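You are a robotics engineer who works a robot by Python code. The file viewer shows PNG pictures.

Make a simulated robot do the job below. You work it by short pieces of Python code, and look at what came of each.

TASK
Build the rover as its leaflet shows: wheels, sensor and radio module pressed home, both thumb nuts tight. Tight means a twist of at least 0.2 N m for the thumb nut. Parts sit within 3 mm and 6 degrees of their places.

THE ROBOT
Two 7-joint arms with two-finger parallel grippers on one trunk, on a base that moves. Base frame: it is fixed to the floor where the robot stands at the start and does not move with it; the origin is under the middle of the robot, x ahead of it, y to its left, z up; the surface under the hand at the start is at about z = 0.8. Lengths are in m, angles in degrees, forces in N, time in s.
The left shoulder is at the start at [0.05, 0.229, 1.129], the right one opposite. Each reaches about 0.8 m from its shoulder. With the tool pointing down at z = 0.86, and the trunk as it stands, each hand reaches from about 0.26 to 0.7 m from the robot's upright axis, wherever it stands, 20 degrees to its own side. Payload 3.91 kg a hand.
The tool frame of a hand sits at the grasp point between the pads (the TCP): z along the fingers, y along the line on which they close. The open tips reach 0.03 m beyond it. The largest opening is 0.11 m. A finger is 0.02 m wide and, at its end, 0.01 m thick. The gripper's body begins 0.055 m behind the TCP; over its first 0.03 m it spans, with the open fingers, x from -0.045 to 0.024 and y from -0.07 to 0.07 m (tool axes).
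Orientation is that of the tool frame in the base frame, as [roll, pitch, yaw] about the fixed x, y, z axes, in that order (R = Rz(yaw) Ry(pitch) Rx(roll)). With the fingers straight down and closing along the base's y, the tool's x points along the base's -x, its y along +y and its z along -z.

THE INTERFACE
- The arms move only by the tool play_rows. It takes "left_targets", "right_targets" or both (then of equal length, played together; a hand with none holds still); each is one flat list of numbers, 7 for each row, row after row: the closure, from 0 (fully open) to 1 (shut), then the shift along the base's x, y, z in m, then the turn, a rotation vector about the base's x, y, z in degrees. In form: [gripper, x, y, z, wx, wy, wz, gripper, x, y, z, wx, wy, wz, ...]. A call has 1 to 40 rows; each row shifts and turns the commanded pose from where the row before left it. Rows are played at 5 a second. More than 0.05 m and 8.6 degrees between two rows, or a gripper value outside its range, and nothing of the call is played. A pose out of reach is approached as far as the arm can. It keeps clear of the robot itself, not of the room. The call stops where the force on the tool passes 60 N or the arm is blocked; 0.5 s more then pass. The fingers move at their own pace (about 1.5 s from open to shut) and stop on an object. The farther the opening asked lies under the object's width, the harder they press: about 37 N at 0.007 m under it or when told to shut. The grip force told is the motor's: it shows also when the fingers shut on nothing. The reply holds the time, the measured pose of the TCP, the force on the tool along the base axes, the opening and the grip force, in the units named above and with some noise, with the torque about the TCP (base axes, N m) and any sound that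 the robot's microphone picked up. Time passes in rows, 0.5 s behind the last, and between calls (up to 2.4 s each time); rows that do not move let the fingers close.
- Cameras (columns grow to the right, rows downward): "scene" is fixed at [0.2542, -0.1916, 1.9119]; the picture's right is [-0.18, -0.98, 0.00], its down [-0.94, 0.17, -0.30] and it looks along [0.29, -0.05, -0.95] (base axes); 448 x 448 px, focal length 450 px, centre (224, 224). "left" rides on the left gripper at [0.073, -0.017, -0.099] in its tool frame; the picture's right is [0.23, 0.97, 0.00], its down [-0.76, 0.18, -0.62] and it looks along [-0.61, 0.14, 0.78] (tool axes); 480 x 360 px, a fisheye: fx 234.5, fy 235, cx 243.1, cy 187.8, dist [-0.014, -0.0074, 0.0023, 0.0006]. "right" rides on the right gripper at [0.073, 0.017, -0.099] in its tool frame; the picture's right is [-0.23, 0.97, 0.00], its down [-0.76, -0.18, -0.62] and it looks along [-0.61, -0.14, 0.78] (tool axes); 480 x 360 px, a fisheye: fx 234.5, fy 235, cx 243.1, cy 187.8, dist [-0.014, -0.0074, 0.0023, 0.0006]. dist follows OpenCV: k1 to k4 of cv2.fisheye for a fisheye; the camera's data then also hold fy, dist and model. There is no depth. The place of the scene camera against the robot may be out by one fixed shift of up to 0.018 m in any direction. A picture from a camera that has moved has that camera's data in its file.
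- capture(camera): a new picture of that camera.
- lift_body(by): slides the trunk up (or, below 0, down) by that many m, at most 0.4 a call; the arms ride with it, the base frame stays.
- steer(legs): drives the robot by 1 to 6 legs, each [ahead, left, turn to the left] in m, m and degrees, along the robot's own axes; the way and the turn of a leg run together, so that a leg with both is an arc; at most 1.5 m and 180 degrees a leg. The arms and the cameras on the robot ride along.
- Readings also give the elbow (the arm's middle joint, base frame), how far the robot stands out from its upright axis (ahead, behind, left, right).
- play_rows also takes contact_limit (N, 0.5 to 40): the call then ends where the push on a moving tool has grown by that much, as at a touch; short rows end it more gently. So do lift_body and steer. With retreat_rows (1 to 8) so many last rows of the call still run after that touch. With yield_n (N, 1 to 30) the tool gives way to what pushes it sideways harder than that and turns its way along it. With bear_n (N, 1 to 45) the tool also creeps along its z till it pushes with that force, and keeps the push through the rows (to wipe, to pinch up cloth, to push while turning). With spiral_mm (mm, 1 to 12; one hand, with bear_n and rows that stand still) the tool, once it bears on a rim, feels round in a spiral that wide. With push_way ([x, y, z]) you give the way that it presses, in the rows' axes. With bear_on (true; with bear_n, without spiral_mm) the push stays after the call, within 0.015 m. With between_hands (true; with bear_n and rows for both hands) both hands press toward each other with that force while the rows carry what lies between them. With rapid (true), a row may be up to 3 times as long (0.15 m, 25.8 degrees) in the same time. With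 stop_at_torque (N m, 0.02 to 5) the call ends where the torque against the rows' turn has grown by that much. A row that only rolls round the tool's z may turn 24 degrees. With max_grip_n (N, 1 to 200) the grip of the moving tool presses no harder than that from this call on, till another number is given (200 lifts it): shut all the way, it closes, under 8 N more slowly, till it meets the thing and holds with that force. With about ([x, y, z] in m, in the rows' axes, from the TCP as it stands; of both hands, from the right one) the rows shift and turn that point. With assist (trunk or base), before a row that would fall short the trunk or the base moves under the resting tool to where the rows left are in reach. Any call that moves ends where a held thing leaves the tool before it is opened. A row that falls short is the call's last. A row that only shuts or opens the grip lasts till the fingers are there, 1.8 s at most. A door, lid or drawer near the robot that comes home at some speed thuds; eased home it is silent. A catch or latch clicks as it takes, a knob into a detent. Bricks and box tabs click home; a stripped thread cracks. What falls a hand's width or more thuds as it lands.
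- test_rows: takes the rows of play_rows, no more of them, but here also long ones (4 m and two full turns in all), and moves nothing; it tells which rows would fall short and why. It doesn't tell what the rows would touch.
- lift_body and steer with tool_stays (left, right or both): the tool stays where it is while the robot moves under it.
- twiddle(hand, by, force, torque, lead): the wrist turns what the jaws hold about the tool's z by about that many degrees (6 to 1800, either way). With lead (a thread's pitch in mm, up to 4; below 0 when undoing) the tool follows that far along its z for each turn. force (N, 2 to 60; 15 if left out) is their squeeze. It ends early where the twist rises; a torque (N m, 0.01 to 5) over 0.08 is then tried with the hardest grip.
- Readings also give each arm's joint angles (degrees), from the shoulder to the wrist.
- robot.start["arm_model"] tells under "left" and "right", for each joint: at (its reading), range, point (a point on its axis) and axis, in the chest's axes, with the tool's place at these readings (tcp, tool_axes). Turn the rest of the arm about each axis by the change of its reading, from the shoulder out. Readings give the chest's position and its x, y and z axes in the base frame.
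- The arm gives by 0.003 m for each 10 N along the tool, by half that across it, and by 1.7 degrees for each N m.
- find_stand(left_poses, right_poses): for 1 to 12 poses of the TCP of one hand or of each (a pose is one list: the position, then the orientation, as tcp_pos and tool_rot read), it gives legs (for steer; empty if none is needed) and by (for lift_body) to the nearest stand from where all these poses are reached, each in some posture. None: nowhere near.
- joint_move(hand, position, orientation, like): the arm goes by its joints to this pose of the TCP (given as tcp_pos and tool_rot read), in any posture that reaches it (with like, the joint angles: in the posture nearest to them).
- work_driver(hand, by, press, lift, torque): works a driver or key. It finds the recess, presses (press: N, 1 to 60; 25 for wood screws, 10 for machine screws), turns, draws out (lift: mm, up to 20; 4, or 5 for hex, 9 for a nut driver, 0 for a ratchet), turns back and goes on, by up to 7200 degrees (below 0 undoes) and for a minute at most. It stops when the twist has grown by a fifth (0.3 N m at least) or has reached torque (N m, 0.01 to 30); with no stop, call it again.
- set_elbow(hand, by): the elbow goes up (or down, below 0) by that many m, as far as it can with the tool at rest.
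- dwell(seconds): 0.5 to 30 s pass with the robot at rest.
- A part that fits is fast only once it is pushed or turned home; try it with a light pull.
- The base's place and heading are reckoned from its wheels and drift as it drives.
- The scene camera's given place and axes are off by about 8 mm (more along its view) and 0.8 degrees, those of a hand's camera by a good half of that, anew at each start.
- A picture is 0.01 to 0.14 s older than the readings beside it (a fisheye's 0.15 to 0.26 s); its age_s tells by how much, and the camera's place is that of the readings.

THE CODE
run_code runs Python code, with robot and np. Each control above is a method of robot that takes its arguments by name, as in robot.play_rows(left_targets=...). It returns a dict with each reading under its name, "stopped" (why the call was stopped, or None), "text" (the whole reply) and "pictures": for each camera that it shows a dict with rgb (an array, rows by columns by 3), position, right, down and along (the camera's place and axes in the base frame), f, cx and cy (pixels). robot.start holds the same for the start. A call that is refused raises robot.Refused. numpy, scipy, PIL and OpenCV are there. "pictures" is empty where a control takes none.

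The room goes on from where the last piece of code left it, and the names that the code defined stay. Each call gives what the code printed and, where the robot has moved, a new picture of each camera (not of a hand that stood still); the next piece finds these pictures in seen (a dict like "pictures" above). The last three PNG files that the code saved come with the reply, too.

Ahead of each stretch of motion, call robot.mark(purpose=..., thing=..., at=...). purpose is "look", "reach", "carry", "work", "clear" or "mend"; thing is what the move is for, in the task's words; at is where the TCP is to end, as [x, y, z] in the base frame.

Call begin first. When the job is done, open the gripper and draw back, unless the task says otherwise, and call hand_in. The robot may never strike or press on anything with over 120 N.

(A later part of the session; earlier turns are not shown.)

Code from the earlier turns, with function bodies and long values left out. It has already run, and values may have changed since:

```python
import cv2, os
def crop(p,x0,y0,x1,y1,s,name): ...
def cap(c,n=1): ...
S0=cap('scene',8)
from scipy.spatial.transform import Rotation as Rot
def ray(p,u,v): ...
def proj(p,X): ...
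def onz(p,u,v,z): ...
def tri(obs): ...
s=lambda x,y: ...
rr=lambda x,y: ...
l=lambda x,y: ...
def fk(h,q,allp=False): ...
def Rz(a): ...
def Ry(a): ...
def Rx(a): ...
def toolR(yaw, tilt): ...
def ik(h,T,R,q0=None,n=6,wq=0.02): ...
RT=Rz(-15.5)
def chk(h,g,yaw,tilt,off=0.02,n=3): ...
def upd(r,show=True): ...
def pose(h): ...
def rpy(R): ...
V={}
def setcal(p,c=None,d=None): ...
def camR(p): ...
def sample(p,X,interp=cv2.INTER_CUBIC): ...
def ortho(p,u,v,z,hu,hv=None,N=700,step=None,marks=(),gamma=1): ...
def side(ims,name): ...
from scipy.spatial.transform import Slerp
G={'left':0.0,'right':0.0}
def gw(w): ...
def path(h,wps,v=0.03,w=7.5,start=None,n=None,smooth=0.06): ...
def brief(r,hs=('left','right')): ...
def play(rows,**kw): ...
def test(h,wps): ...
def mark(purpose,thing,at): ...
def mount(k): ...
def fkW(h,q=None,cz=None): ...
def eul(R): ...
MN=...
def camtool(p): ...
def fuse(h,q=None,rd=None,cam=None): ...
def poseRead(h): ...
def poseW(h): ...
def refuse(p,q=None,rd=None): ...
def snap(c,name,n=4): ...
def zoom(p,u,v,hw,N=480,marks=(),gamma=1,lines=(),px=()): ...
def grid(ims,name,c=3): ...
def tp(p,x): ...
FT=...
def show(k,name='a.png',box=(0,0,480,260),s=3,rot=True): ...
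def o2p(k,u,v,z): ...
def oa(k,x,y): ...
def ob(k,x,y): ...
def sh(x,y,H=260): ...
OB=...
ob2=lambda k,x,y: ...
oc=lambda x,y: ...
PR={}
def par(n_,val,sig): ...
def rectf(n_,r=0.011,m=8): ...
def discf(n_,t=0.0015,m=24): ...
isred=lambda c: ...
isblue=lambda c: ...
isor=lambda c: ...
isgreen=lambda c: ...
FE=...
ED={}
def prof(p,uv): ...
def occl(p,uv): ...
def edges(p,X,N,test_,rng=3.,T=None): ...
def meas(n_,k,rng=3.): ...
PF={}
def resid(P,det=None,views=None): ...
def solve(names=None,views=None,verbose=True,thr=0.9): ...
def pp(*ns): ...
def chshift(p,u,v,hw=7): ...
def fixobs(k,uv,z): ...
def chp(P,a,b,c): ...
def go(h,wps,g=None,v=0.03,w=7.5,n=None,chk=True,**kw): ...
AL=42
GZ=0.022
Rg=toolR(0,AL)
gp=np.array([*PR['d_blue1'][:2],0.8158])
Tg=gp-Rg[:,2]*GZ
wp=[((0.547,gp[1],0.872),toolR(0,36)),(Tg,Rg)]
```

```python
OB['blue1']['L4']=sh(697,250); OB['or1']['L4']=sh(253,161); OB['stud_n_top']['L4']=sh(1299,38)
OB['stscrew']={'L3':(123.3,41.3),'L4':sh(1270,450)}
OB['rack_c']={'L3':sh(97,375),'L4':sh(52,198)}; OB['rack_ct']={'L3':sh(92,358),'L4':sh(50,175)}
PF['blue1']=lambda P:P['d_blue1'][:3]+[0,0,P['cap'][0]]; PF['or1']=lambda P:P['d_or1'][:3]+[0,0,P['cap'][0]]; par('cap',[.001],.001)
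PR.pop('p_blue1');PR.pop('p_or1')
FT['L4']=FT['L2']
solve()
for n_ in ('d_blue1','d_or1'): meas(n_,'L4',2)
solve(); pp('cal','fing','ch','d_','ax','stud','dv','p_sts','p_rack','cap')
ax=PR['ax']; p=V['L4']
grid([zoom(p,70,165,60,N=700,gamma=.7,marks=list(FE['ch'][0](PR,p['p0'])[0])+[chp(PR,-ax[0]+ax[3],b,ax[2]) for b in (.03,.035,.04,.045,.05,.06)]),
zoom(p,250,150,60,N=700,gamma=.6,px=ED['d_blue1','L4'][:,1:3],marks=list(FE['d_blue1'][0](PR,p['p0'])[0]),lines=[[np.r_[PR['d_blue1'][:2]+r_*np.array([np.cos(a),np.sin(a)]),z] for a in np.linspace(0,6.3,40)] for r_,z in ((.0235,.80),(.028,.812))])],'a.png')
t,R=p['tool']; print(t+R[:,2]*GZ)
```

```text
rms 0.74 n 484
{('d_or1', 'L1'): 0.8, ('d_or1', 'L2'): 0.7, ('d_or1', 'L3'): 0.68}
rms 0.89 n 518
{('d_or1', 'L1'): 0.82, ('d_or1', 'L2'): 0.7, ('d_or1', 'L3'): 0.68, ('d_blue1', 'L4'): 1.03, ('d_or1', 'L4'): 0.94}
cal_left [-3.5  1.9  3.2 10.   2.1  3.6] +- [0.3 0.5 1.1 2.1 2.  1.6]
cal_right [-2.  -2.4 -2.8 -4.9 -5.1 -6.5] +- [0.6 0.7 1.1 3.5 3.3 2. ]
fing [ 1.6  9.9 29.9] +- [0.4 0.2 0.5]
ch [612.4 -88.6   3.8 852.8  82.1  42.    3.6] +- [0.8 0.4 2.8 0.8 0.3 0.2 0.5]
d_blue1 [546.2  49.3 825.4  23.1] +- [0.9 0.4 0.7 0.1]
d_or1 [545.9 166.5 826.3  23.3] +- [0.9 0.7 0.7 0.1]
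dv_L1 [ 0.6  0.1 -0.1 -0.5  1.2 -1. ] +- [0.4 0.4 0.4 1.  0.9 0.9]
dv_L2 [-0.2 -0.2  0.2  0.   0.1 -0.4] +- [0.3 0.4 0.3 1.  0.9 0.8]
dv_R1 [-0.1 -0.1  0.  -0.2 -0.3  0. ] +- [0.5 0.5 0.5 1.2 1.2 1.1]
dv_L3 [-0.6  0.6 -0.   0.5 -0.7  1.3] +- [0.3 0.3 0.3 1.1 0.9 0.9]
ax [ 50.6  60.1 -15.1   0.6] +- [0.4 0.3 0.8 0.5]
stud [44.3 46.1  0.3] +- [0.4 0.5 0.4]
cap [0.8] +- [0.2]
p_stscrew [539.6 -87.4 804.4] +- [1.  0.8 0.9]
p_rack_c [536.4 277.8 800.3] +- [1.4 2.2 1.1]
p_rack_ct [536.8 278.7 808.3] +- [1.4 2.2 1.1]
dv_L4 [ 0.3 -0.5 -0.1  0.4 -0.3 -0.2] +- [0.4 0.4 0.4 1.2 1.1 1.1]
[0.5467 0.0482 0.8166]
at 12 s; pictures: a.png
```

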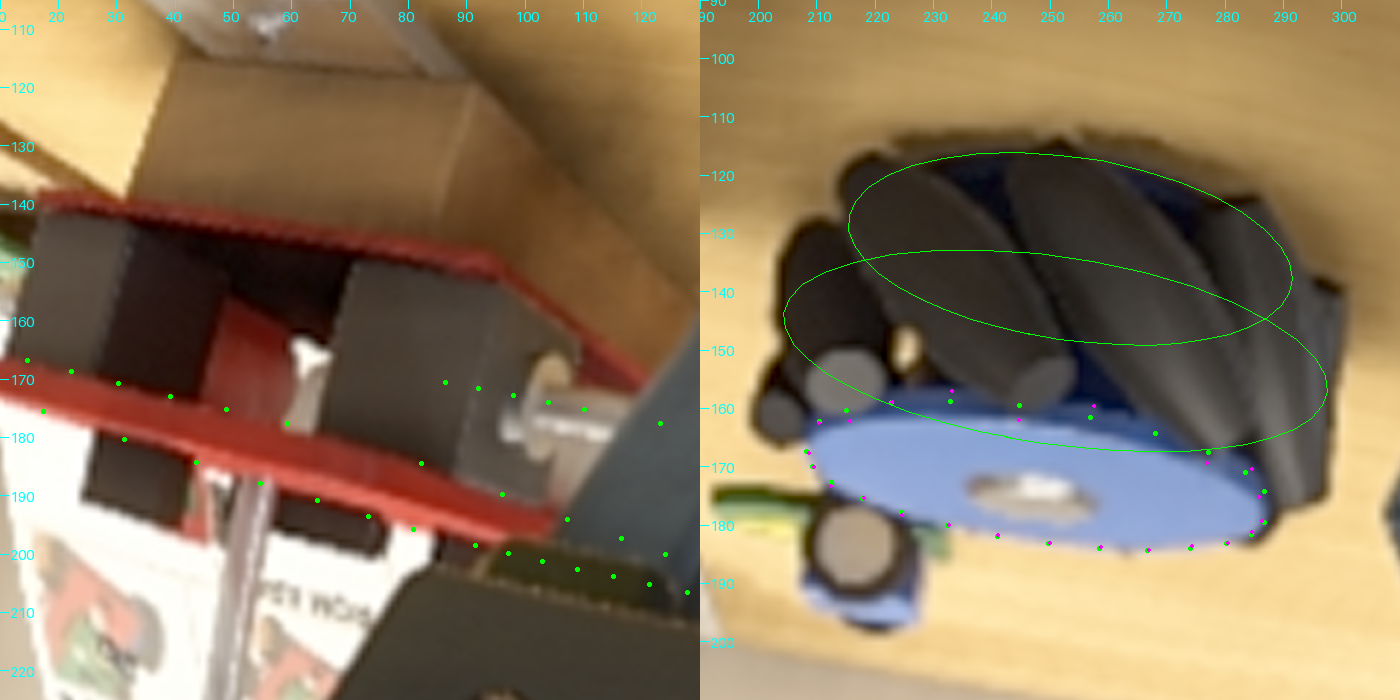

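```python
def lineobs(n_,k,f,pts):
    # f(P)->(A,B) a 3D line; pts: pixels on its image
    S_=np.linspace(0,1,101)[:,None]
    FE[n_]=(lambda P,o:((lambda A,B:A+(B-A)*S_)(*f(P)),None),None)
    uv=proj(V[k],FE[n_][0](PR,0)[0]); out=[]
    for q in pts:
        i=min(np.argmin(np.linalg.norm(uv-q,axis=1)),99); t_=uv[i+1]-uv[i]; t_/=np.linalg.norm(t_); out.append((i,*q,-t_[1],t_[0]))
    ED[n_,k]=np.array(out)
def axl(a,b): return lambda P:(chp(P,a*P['ax'][0]+P['ax'][3],b*.035,P['ax'][2]),chp(P,a*P['ax'][0]+P['ax'][3],b*.065,P['ax'][2]))
lineobs('axl_nl','L4',axl(-1,1),[(107,176.3),(112,177.5)])
def prune(thr=0.9):
    det={}; resid(PR,det)
    for k in ED:
        if k in det and FE[k[0]][1] is not None: ED[k]=ED[k][abs(det[k])<thr]
for n_ in ('d_blue1','d_or1'):
    X,N=FE[n_][0](PR,V['L4']['p0']); E=ED[n_,'L4']; i=E[:,0].astype(int); ED[n_,'L4']=E[((V['L4']['p0']-X[i])*N[i]).sum(1)<0]
lineobs('ch_nt','L4',lambda P:(chp(P,-P['ch'][4],-.03,0),chp(P,-P['ch'][4],.03,0)),[(20,176.3),(35,181.2),(48,185.3),(62,189.7)])
solve(); prune(); solve(); pp('cal','fing','ch','d_','ax','stud','dv','p_sts','p_rack','cap')
def grip(h,g,**kw): return play({h:[[g,0,0,0,0,0,0]]},**kw)
grip('left',1.0)
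snap('left','L5'); p=V['L5']
grid([zoom(V[k],250,150,60,N=700,gamma=.6,marks=list(FE['d_blue1'][0](PR,p['p0'])[0])) for k in ('L4','L5')],'a.png')
```

```text
rms 0.78 n 508
{('ax_nl', 'L3'): array([-0.4,  0.9]), ('d_or1', 'L1'): 0.79, ('d_or1', 'L2'): 0.7, ('d_or1', 'L3'): 0.67, ('d_or1', 'L4'): 0.84, ('ch_nt', 'L4'): 0.95}
rms 0.54 n 483
{('ax_nl', 'L3'): array([-0.4,  0.9]), ('d_or1', 'L4'): array([-0.9, -0.6]), ('ch_nt', 'L4'): 0.96}
cal_left [-3.3  1.8  3.   9.5  1.4  2.4] +- [0.3 0.5 1.1 2.2 2.  1.6]
cal_right [-2.5 -2.4 -3.  -4.8 -2.4 -6. ] +- [0.6 0.7 1.1 3.5 3.4 2. ]
fing [ 1.7  9.9 30. ] +- [0.4 0.2 0.5]
ch [611.9 -88.5   4.2 854.3  81.7  41.8   4.4] +- [0.8 0.4 2.8 0.8 0.3 0.1 0.4]
d_blue1 [546.2  49.1 825.1  23.1] +- [0.9 0.4 0.7 0.1]
d_or1 [545.7 166.3 825.8  23.1] +- [1.  0.7 0.7 0.1]
dv_L1 [ 0.8  0.1 -0.1 -0.4  1.7 -0.6] +- [0.4 0.4 0.4 1.  0.9 0.9]
dv_L2 [-0.3 -0.1  0.  -0.1  0.  -0.4] +- [0.3 0.4 0.3 1.  0.9 0.8]
dv_R1 [-0.1 -0.1  0.  -0.1 -0.1  0.1] +- [0.5 0.5 0.5 1.2 1.2 1.1]
dv_L3 [-0.6  0.8 -0.2  0.7 -0.8 -0.1] +- [0.3 0.3 0.3 1.1 0.9 0.9]
ax [ 50.5  59.9 -15.4   0.6] +- [0.4 0.3 0.3 0.4]
stud [44.2 45.   0.4] +- [0.4 0.4 0.4]
cap [0.9] +- [0.2]
p_stscrew [540.4 -88.4 803.8] +- [1.  0.8 0.9]
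p_rack_c [536.2 277.  800.1] +- [1.4 2.2 1.1]
p_rack_ct [536.5 277.9 808.1] +- [1.4 2.2 1.1]
dv_L4 [ 0.2 -0.8  0.2  0.4 -0.6  0.7] +- [0.4 0.4 0.4 1.2 1.1 1.1]
t 13.4 stopped: None
  > left_mean force: [0.04, 0.03, 0.02]
  > right_mean force: [-0.11, -0.03, -0.13]
  > left joints allow a turn about the tool's z of: [140.0, -230.0]
  left [0.5322 0.0485 0.8326] yaw/tilt/roll [ 0.1 41.9  0.2] F [-0.1  0.1 -0.2] T [ 0.01  0.01 -0.04] open 0.0587 36.9 q [80.7, 31.3, -125.0, 141.0, -163.3, 95.2, -57.5] cz 1.1285
at 13 s; pictures: scene, left, a.png
```

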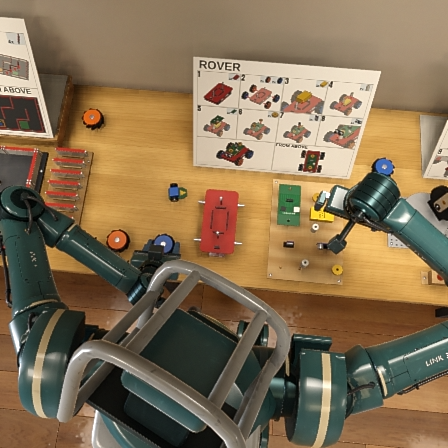

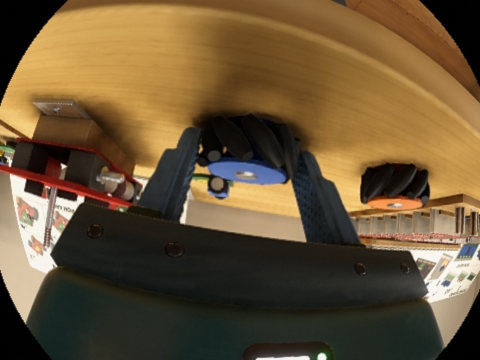

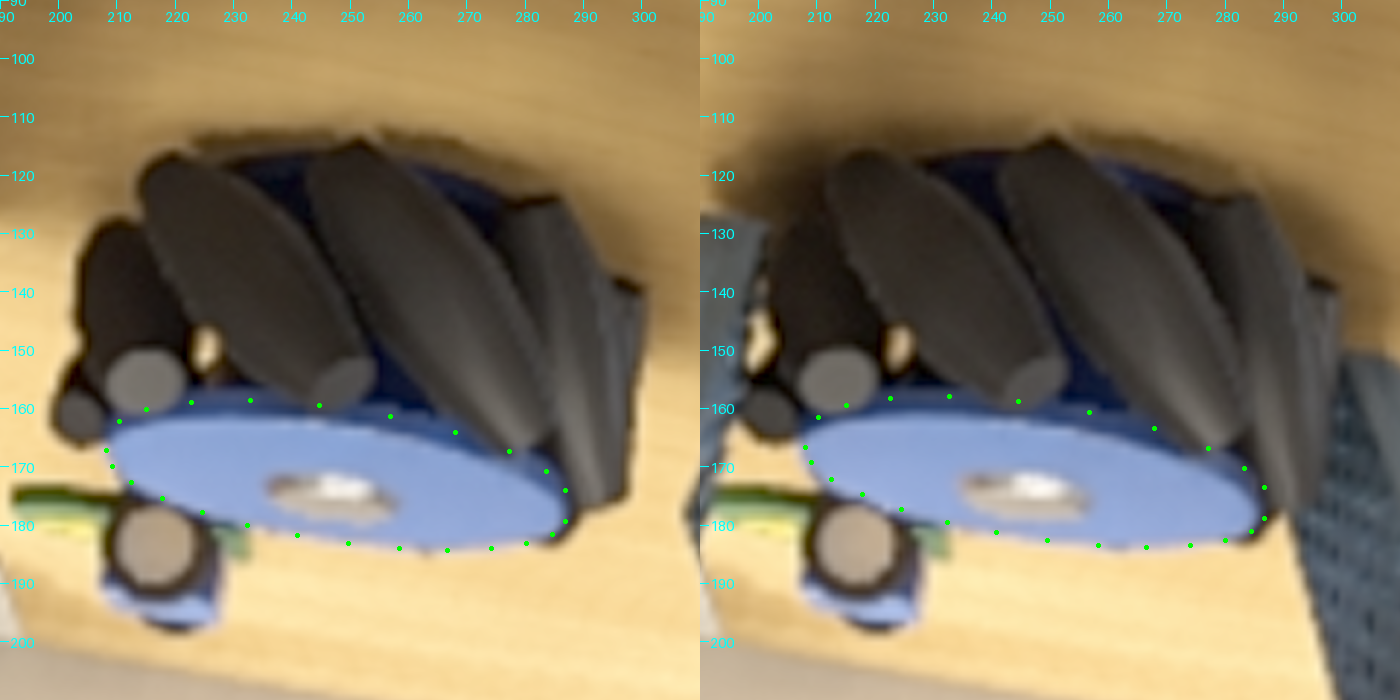

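```python
def vtool(k):
    # tool pose implied by the fitted view
    p=V[k]; q=setcal(dict(p),None,np.zeros(6)); t,R=p['tool']; D=camR(p)@camR(q).T
    return p['position']+D@(t-q['position']),D@R
BOX={'table':(.473,1.02,-1.2,1.2,.75,.80),'chassis':(.529,.695,-.131,-.046,.8,.861),'studN':(.565,.571,-.092,-.085,.85,.90),'studF':(.654,.66,-.092,-.085,.85,.90),
'toy':(.665,.72,0,.055,.8,.825),'rack':(.536,.79,.275,.39,.8,.85),'maze':(.50,.80,.40,.9,.8,.86),'mazeleaf':(.81,1.02,.36,.9,.8,1.1),'wall':(1.01,1.1,-2,2,0,2),
'leaf0':(.775,.82,-.43,0,.8,.85),'leaf1':(.82,.87,-.43,0,.8,.92),'leaf2':(.87,1,-.43,0,.8,1.05),
'pcb':(.627,.74,-.293,-.235,.8,.829),'radio':(.57,.585,-.28,-.255,.8,.855),'sensor':(.57,.595,-.385,-.335,.8,.85),'spA':(.617,.634,-.34,-.323,.8,.836),'spB':(.523,.54,-.318,-.30,.8,.836),
'bat':(.648,.686,-.38,-.318,.8,.826),'nutA':(.699,.726,-.351,-.324,.8,.82),'nutB':(.511,.538,-.405,-.378,.8,.82),'toyarm':(.61,.76,-.68,-.525,.8,.88),'toyarm2':(.66,.76,-.68,-.585,.8,1.3),'or1':(.516,.576,.136,.196,.8,.826)}
def hull(h,w):
    g=lambda xs,ys,zs:np.array([(x,y,z) for x in xs for y in ys for z in zs]); ls=np.linspace; a=ls(0,6.28,16)
    return {'finger':np.vstack([g((-.01,0,.01),(s*w/2,s*(w/2+.011)),(.03,.02)) for s in (-1,1)]+[g((-.014,0,.014),(s*w/2,s*(w/2+.012),s*(w/2+.024)),ls(0,-.055,6)) for s in (-1,1)]),
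    'body':g(ls(-.045,.024,8),ls(-.075,.075,16),(-.055,-.07,-.085,-.12)),
    'cam':np.vstack([MN[h][0]+g((-.018,0,.018),(-.018,0,.018),(.003,-.035))@MN[h][1].T]),
    'wrist':np.vstack([np.c_[.055*np.cos(a),.055*np.sin(a),a*0+z] for z in (-.14,-.19,-.24)])}
def clear(h,wps,w=0.07,skip=(),lim=0.02,start=None,**kw):
    rows=path(h,wps,v=.008,w=2,start=start); t,R=start or poseW(h); H=hull(h,w); best={}
    for i,r in enumerate(rows):
        t=t+RT.T@r[1:4]; R=Rot.from_rotvec(RT.T@r[4:],degrees=True).as_matrix()@R
        for a,Q in H.items():
            X=t+Q@R.T
            for b,B in BOX.items():
                if b in skip: continue
                B=np.reshape(B,(3,2)); e=np.maximum(B[:,0]-X,X-B[:,1]); d=(np.linalg.norm(np.maximum(e,0),axis=1)+np.minimum(e.max(1),0)).min()
                if d<best.get((a,b),(lim,))[0]: best[a,b]=(round(float(d),4),round((i+1)/len(rows),2))
    print('clearance',best)
def inhand(k,top,yc=True):
    t,R=vtool(k); c=R.T@(np.array(top)-t)
    if yc: c[1]=0
    d=R.T@[0,0,-1.]; d[1]=0; return c,d/np.linalg.norm(d)
WH={}
WH['left']=inhand('L4',PR['d_blue1'][:3]); print(WH, inhand('L4',PR['d_blue1'][:3],False))
def wheelpose(h,a,b,gap,dz=0,du=0):
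    c,d=WH[h]; al=np.degrees(np.arctan2(d[0],d[2])); R=toolR(b*90+np.degrees(PR['ch'][2]),-(90-al))
    top=chp(PR,a*PR['ax'][0]+PR['ax'][3]+du,b*(PR['ax'][1]+gap+0.025),PR['ax'][2]+dz); return top-R@c,R
def arc(h,T1,R1,pts,loc=(0,0,0),start=None):
    # pts: (fraction of way, fraction of turn, height) of the point loc (tool frame)
    t,R=start or poseW(h); loc=np.array(loc,float); A=t+R@loc; B=T1+R1@loc; sl=Slerp([0,1],Rot.from_matrix([R,R1])); out=[]
    for f,fr,z in pts:
        Ri=sl(fr).as_matrix(); X=A+(B-A)*f; X[2]=z; out.append((X-Ri@loc,Ri))
    return out+[(T1,R1)]
T1,R1=wheelpose('left',-1,1,0.028,dz=0.004)
wp=arc('left',T1,R1,[(0,.03,.828),(.1,.2,.85),(.4,.5,.865),(.8,.85,.858)],(0,0,GZ))
print(T1); clear('left',wp,0.06); test('left',wp)
zoom(V['L5'],118,180,25,N=700,gamma=.7,marks=[chp(PR,-PR['ax'][0]+PR['ax'][3],b,PR['ax'][2]) for b in (.04,.045,.05,.06)]).save('a.png')
```

```text
{'left': (array([-0.0058,  0.    ,  0.0147]), array([0.6675, 0.    , 0.7446]))} (array([-0.0058,  0.0009,  0.0147]), array([0.6675, 0.    , 0.7446]))
[0.5615 0.0313 0.8569]
clearance {('finger', 'table'): (0.0053, 0.02)}
every row is in reach
at 13 s; pictures: scene, a.png
```

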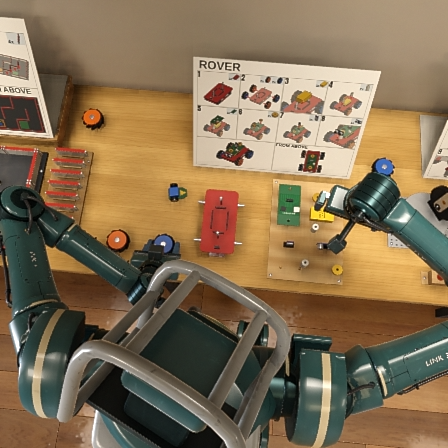

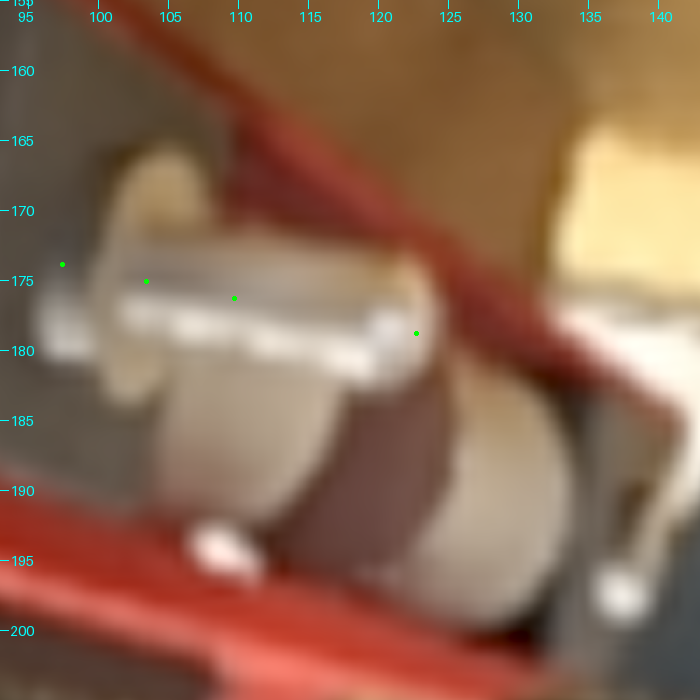

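```python
lineobs('axl_nl','L4',axl(-1,1),[(103.6,174.8),(111,176.2),(119,177.4)]); OB['ax_nl']['L4']=(121.6,177.8)
solve(); pp('ch','ax')
T1,R1=wheelpose('left',-1,1,0.028,dz=0.002)
wp=arc('left',T1,R1,[(0,.03,.828),(.1,.2,.85),(.4,.5,.865),(.8,.85,.858)],(0,0,GZ))
mark('carry','blue wheel',wheelpose('left',-1,1,-.014)[0])
go('left',wp)
snap('left','L6'); print(T1,V['L6']['fk'][0],V['L6']['rd'][0],V['L6']['camt'][0]); show('L6',rot=False)
def chmarks(): return list(FE['ch'][0](PR,np.array([.6,-.09,2]))[0])+[chp(PR,a*PR['ax'][0]+PR['ax'][3],s_*b,PR['ax'][2]) for b in (.045,.052,.06) for a in (-1,1) for s_ in (-1,1)]+[PF[n_](PR) for n_ in PF if n_.startswith('stud')]
ortho(V['L6'],0.61,-0.05,0.838,0.1,0.09,N=1100,marks=chmarks()).save('b.png')
```

```text
rms 0.55 n 486
{('ax_nl', 'L4'): array([1. , 0.5]), ('d_or1', 'L4'): array([-0.9, -0.6]), ('ch_nt', 'L4'): 0.99}
ch [611.9 -88.5   4.5 854.2  81.7  41.8   4.4] +- [0.8 0.4 2.8 0.8 0.3 0.1 0.4]
ax [ 50.6  59.8 -16.1   0.8] +- [0.4 0.3 0.3 0.4]
t 17.8 stopped: None
  > left joints allow a turn about the tool's z of: [120.0, -270.0]
  left [0.5607 0.0319 0.8549] yaw/tilt/roll [ 90.  -48.2  -0.6] F [ 1.2 -0.5 -1. ] T [ 0.01  0.02 -0.02] open 0.0587 36.6 q [64.0, 61.7, -90.0, 120.9, -78.7, 37.2, -47.6] cz 1.1279
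[0.5615 0.0311 0.8542] [0.5606 0.0316 0.8549] [0.5611 0.0327 0.8551] [0.5624 0.0309 0.8535]
at 18 s; pictures: scene, left, a.png, b.png
```

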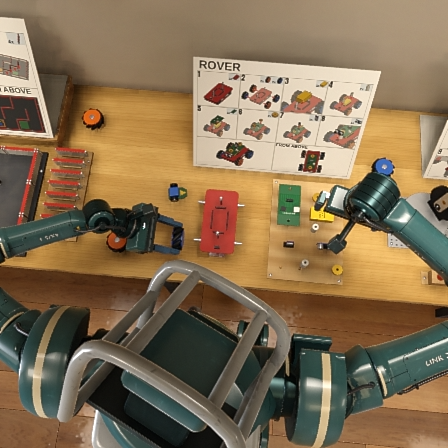

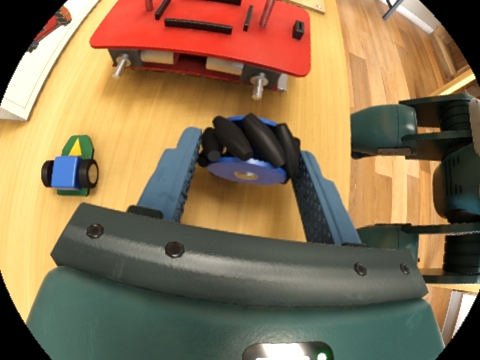

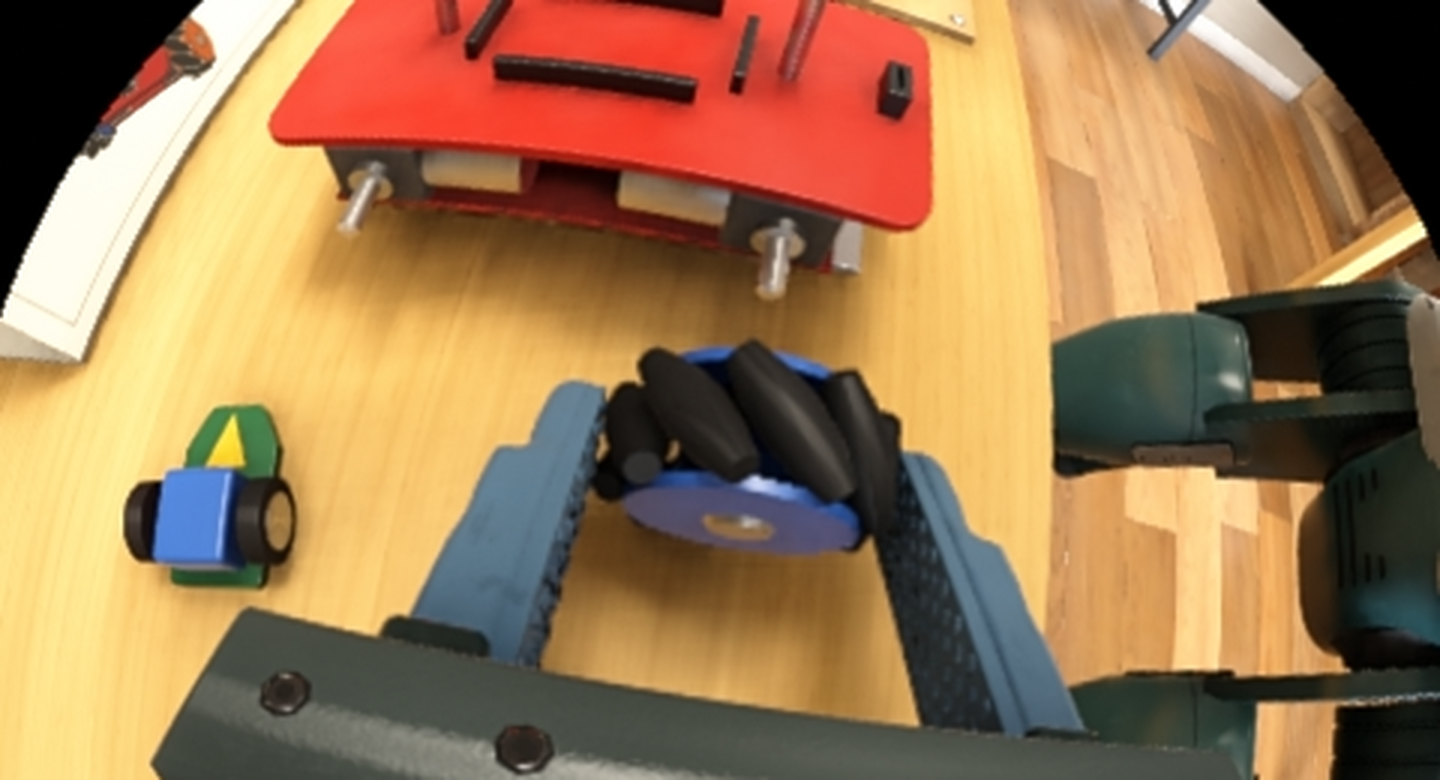

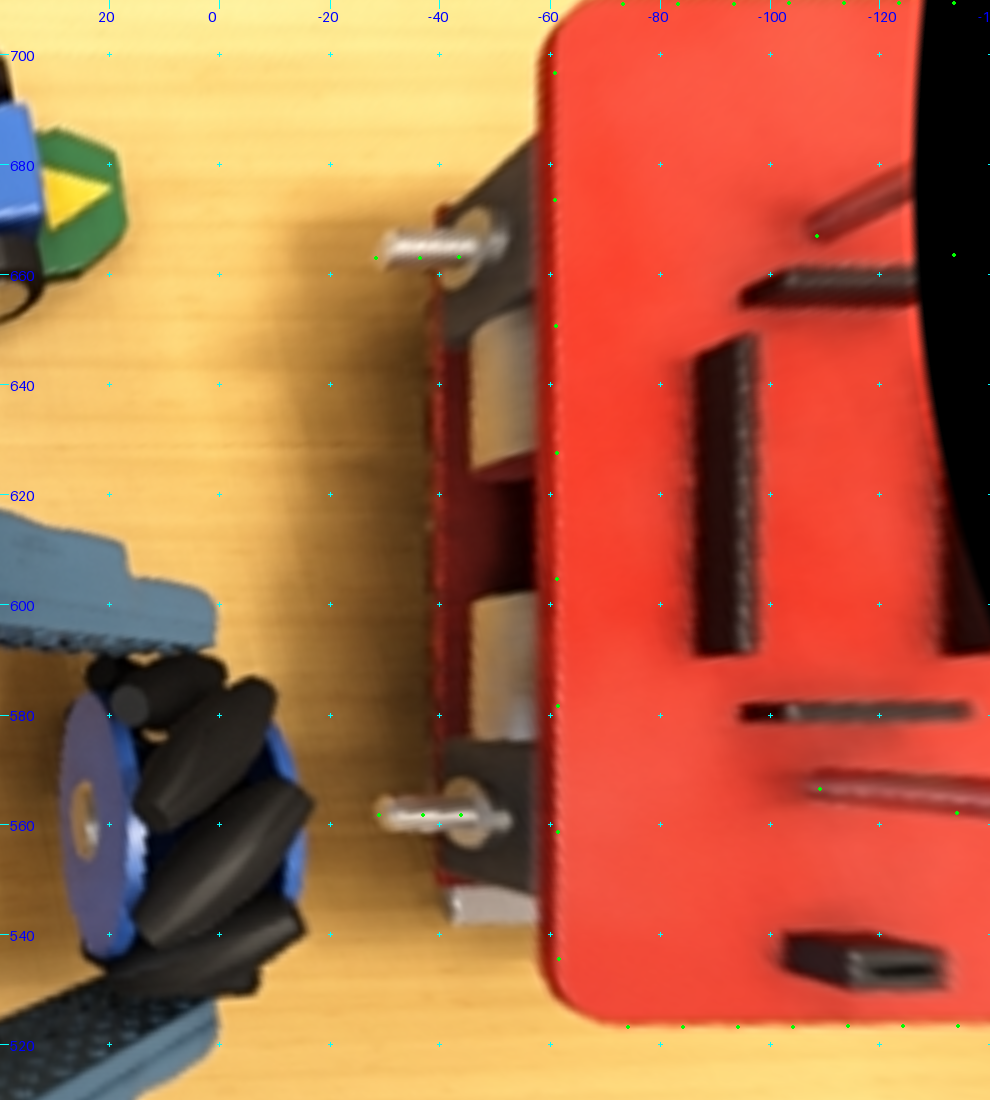

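```python
def opx(k,u,v,z,hu,hv,N):
    s_=N/(2*max(hu,hv)); return lambda x,y:tuple(proj(V[k],np.array([u+hu-y/s_,v+hv-x/s_,z])))
f=opx('L6',0.61,-0.05,0.838,0.1,0.09,1100)
lineobs('axl_nl','L6',axl(-1,1),[f(400,814),f(450,813)]); lineobs('axl_fl','L6',axl(1,1),[f(400,249),f(450,248)])
for n_,x,y in [('ax_nl',386,814),('ax_fl',388,250),('stud_n_bot',820,786),('stud_f_bot',820,228),('sock',898,970)]: OB[n_]['L6']=f(x,y)
OB['tr_nl']['L6']=(958/3-.5,20/3-.5); OB['toy']['L6']=(192/3-.5,517/3-.5)
meas('ch','L6',2); solve(); prune(); solve(); pp('cal','ch','ax','stud','dv_L6','p_sock')
def corr(k,T,R):
    # target for the motion helper so that the seen tool pose lands on (T,R)
    tv,Rv=vtool(k); t,Rn=poseW(V[k]['cam']); return T+(t-tv),R@Rv.T@Rn
T2,R2=wheelpose('left',-1,1,0.004); print(vtool('L6')[0],T2)
go('left',[corr('L6',T2,R2)],v=0.012)
snap('left','L7'); meas('ch','L7',2); solve(['dv_L7'],['L7']); print(vtool('L7')[0]-T2,eul(vtool('L7')[1]),eul(R2)); pp('dv_L7'); show('L7',rot=False)
```

```text
rms 0.56 n 525
{('ax_fl', 'L6'): array([-0.7,  1.2]), ('ax_nr', 'L2'): array([ 0.9, -0.6]), ('d_or1', 'L4'): array([-0.9, -0.6]), ('ch_nt', 'L4'): 1.07}
rms 0.53 n 522
{('ax_fl', 'L6'): array([-0.7,  1.1]), ('ax_nr', 'L2'): array([ 0.8, -0.6]), ('d_or1', 'L4'): array([-0.9]), ('ch_nt', 'L4'): 1.07}
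cal_left [-3.5  1.6  3.9  8.5  2.4  2.5] +- [0.3 0.4 0.7 1.8 1.7 1.5]
cal_right [-2.7 -2.4 -2.2 -4.7 -1.  -5.1] +- [0.6 0.6 0.9 3.4 3.2 1.9]
ch [612.6 -88.3   4.  854.   81.8  41.7   4.4] +- [0.4 0.3 2.4 0.5 0.2 0.1 0.3]
p_sock [542.5 -88.6 861.9] +- [0.5 0.6 0.8]
ax [ 50.7  59.4 -15.8   0.5] +- [0.2 0.3 0.2 0.2]
stud [44.2 45.   0.3] +- [0.3 0.4 0.3]
dv_L6 [-0.1 -0.   0.5 -0.1  0.3 -0.4] +- [0.4 0.4 0.4 1.1 1.1 1.1]
[0.5609 0.0317 0.8543] [0.5621 0.007  0.8523]
t 19.3 stopped: None
  > left joints allow a turn about the tool's z of: [130.0, -280.0]
  left [0.5619 0.0067 0.8517] yaw/tilt/roll [ 90.6 -48.2   0.3] F [ 0.5  0.4 -0.9] T [ 0.01 -0.02  0.  ] open 0.0587 37.0 q [66.1, 57.0, -92.7, 120.0, -82.4, 35.5, -41.6] cz 1.1286
rms 0.58 n 24
{}
[-0.0004  0.0004 -0.001 ] [ 90.62 -48.19   0.29] [ 90.23 -48.12   0.  ]
dv_L7 [ 0.   0.9  0.1 -0.5  0.1  0.2] +- [0.2 0.2 0.2 1.1 1.1 1.1]
at 19 s; pictures: scene, left, a.png
```

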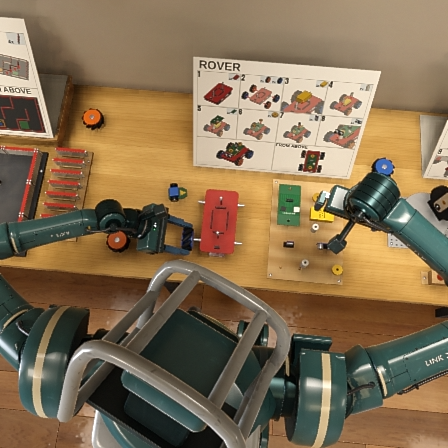

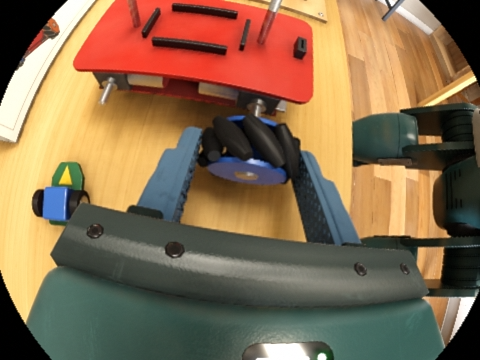

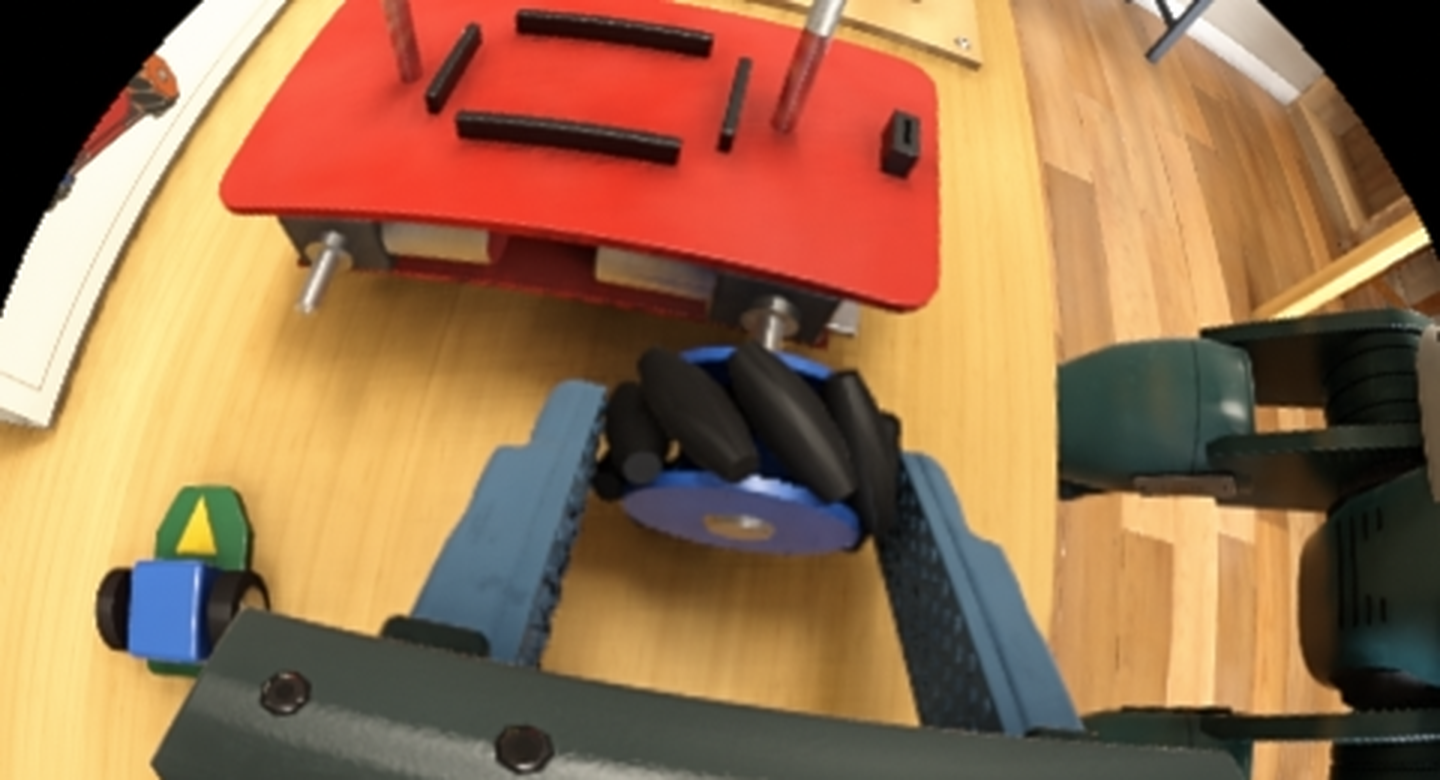

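```python
def steps(h,ds,g=None,**kw):
    return play({h:[[G[h] if g is None else g,*(RT@np.array(d[:3],float)/1000),*(RT@np.array(d[3:] if len(d)>3 else (0,0,0),float))] for d in ds]},**kw)
def wstate(h,a,b,tr=None):
    t,R=tr or poseW(h); c,d=WH[h]; m=t+R@(c+d*.025)-chp(PR,a*PR['ax'][0]+PR['ax'][3],b*PR['ax'][1],PR['ax'][2]); print('mouth - tip (mm)',(m*1000).round(1),' read-fk',((poseRead(h)[0]-fkW(h)[0])*1000).round(1))
mark('work','blue wheel',wheelpose('left',-1,1,-.014)[0])
steps('left',[(.3,-2,.8)]+[(0,-1.6,0)]*10,contact_limit=6)
wstate('left',-1,1)
```

```text
t 21.8 stopped: None
  > left joints allow a turn about the tool's z of: [130.0, -210.0]
  left [ 0.563  -0.0096  0.8545] yaw/tilt/roll [ 90.6 -48.2   0.3] F [-0.8  1.1  0.9] T [ 0.05  0.02 -0.02] open 0.0587 37.0 q [66.8, 54.2, -93.0, 119.9, -85.6, 35.2, -37.0] cz 1.1285
mouth - tip (mm) [  1.  -12.6   2.2]  read-fk [-0.4  0.4  0.3]
at 22 s; pictures: scene, left
```

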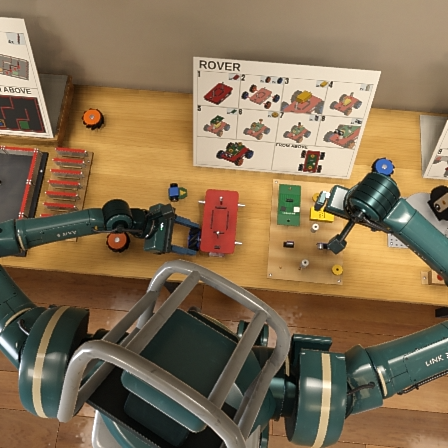

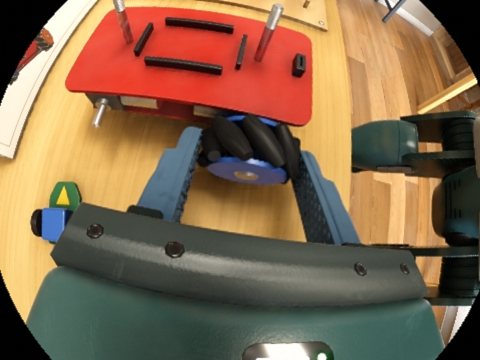

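```python
def loc(h,k,feats=('ch',),rng=2):
    snap(h,k)
    for n_ in feats: meas(n_,k,rng)
    solve(['dv_'+k],[k],verbose=False)
    for n_ in feats: meas(n_,k,1.2)
    solve(['dv_'+k],[k],verbose=False); pp('dv_'+k); return vtool(k)
wstate('left',-1,1,loc('left','L8'))
steps('left',[(0,-1,-.1)]*6,contact_limit=14)
wstate('left',-1,1); wstate('left',-1,1,loc('left','L9'))
grid([zoom(V[k],250,140,60,N=700,gamma=.7) for k in ('L8','L9')],'a.png')
```

```text
rms 0.44 n 21
rms 0.46 n 26
dv_L8 [ 0.3  1.6  0.7 -1.2  0.5  0.1] +- [0.2 0.2 0.2 1.1 1.1 1.1]
mouth - tip (mm) [  0.2 -11.1   1.2]  read-fk [-0.4  0.4  0.3]
t 23.2 stopped: None
  > left joints allow a turn about the tool's z of: [130.0, -300.0]
  left [ 0.5629 -0.0167  0.8545] yaw/tilt/roll [ 90.6 -48.3   0.1] F [0.  2.2 2.5] T [-0.03  0.    0.07] open 0.0587 36.6 q [66.8, 53.1, -93.1, 119.9, -87.2, 34.7, -35.1] cz 1.1286
mouth - tip (mm) [  1.  -19.7   2.3]  read-fk [-0.6 -0.1 -1.1]
rms 0.99 n 5
rms 1.14 n 6
dv_L9 [ 1.   0.3  0.6 -0.4  1.3  0.4] +- [0.2 0.5 0.3 1.2 1.1 1.2]
mouth - tip (mm) [ -0.5 -19.8   1.7]  read-fk [-0.6 -0.1 -1.1]
at 23 s; pictures: scene, left, a.png
```

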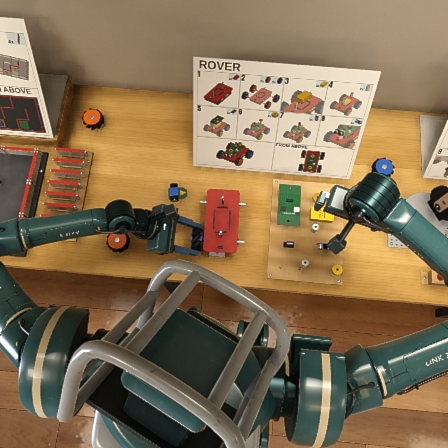

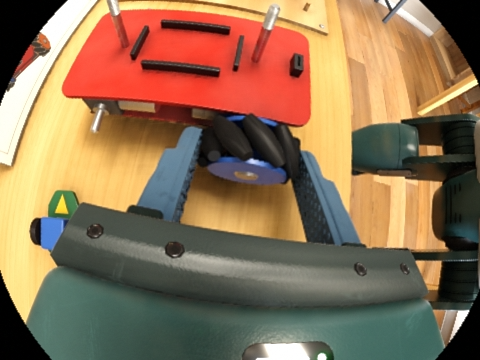

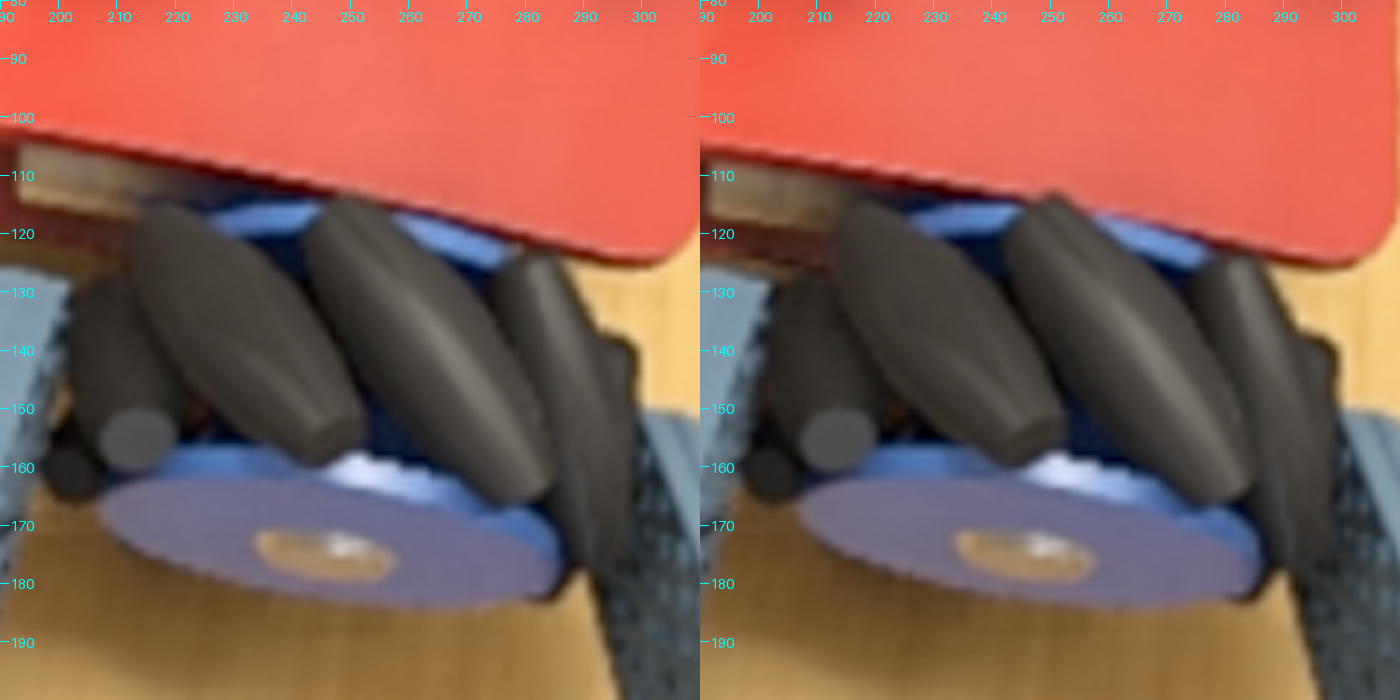

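```python
snap('scene','S2',6); snap('right','R2')
grid([zoom(S0,220,225,45,N=700),zoom(V['S2'],220,225,45,N=700),zoom(V['R1'],400,40,45,N=700,gamma=.7),zoom(V['R2'],400,40,45,N=700,gamma=.7)],'a.png',2)
grid([zoom(V[k],130,95,65,N=700,gamma=.6) for k in ('L7','L9')]+[zoom(V['L5'],75,150,75,N=700,gamma=.6),zoom(V['L6'],270,70,40,N=700,gamma=.6)],'b.png',2)
```

```text
at 23 s; pictures: a.png, b.png
```

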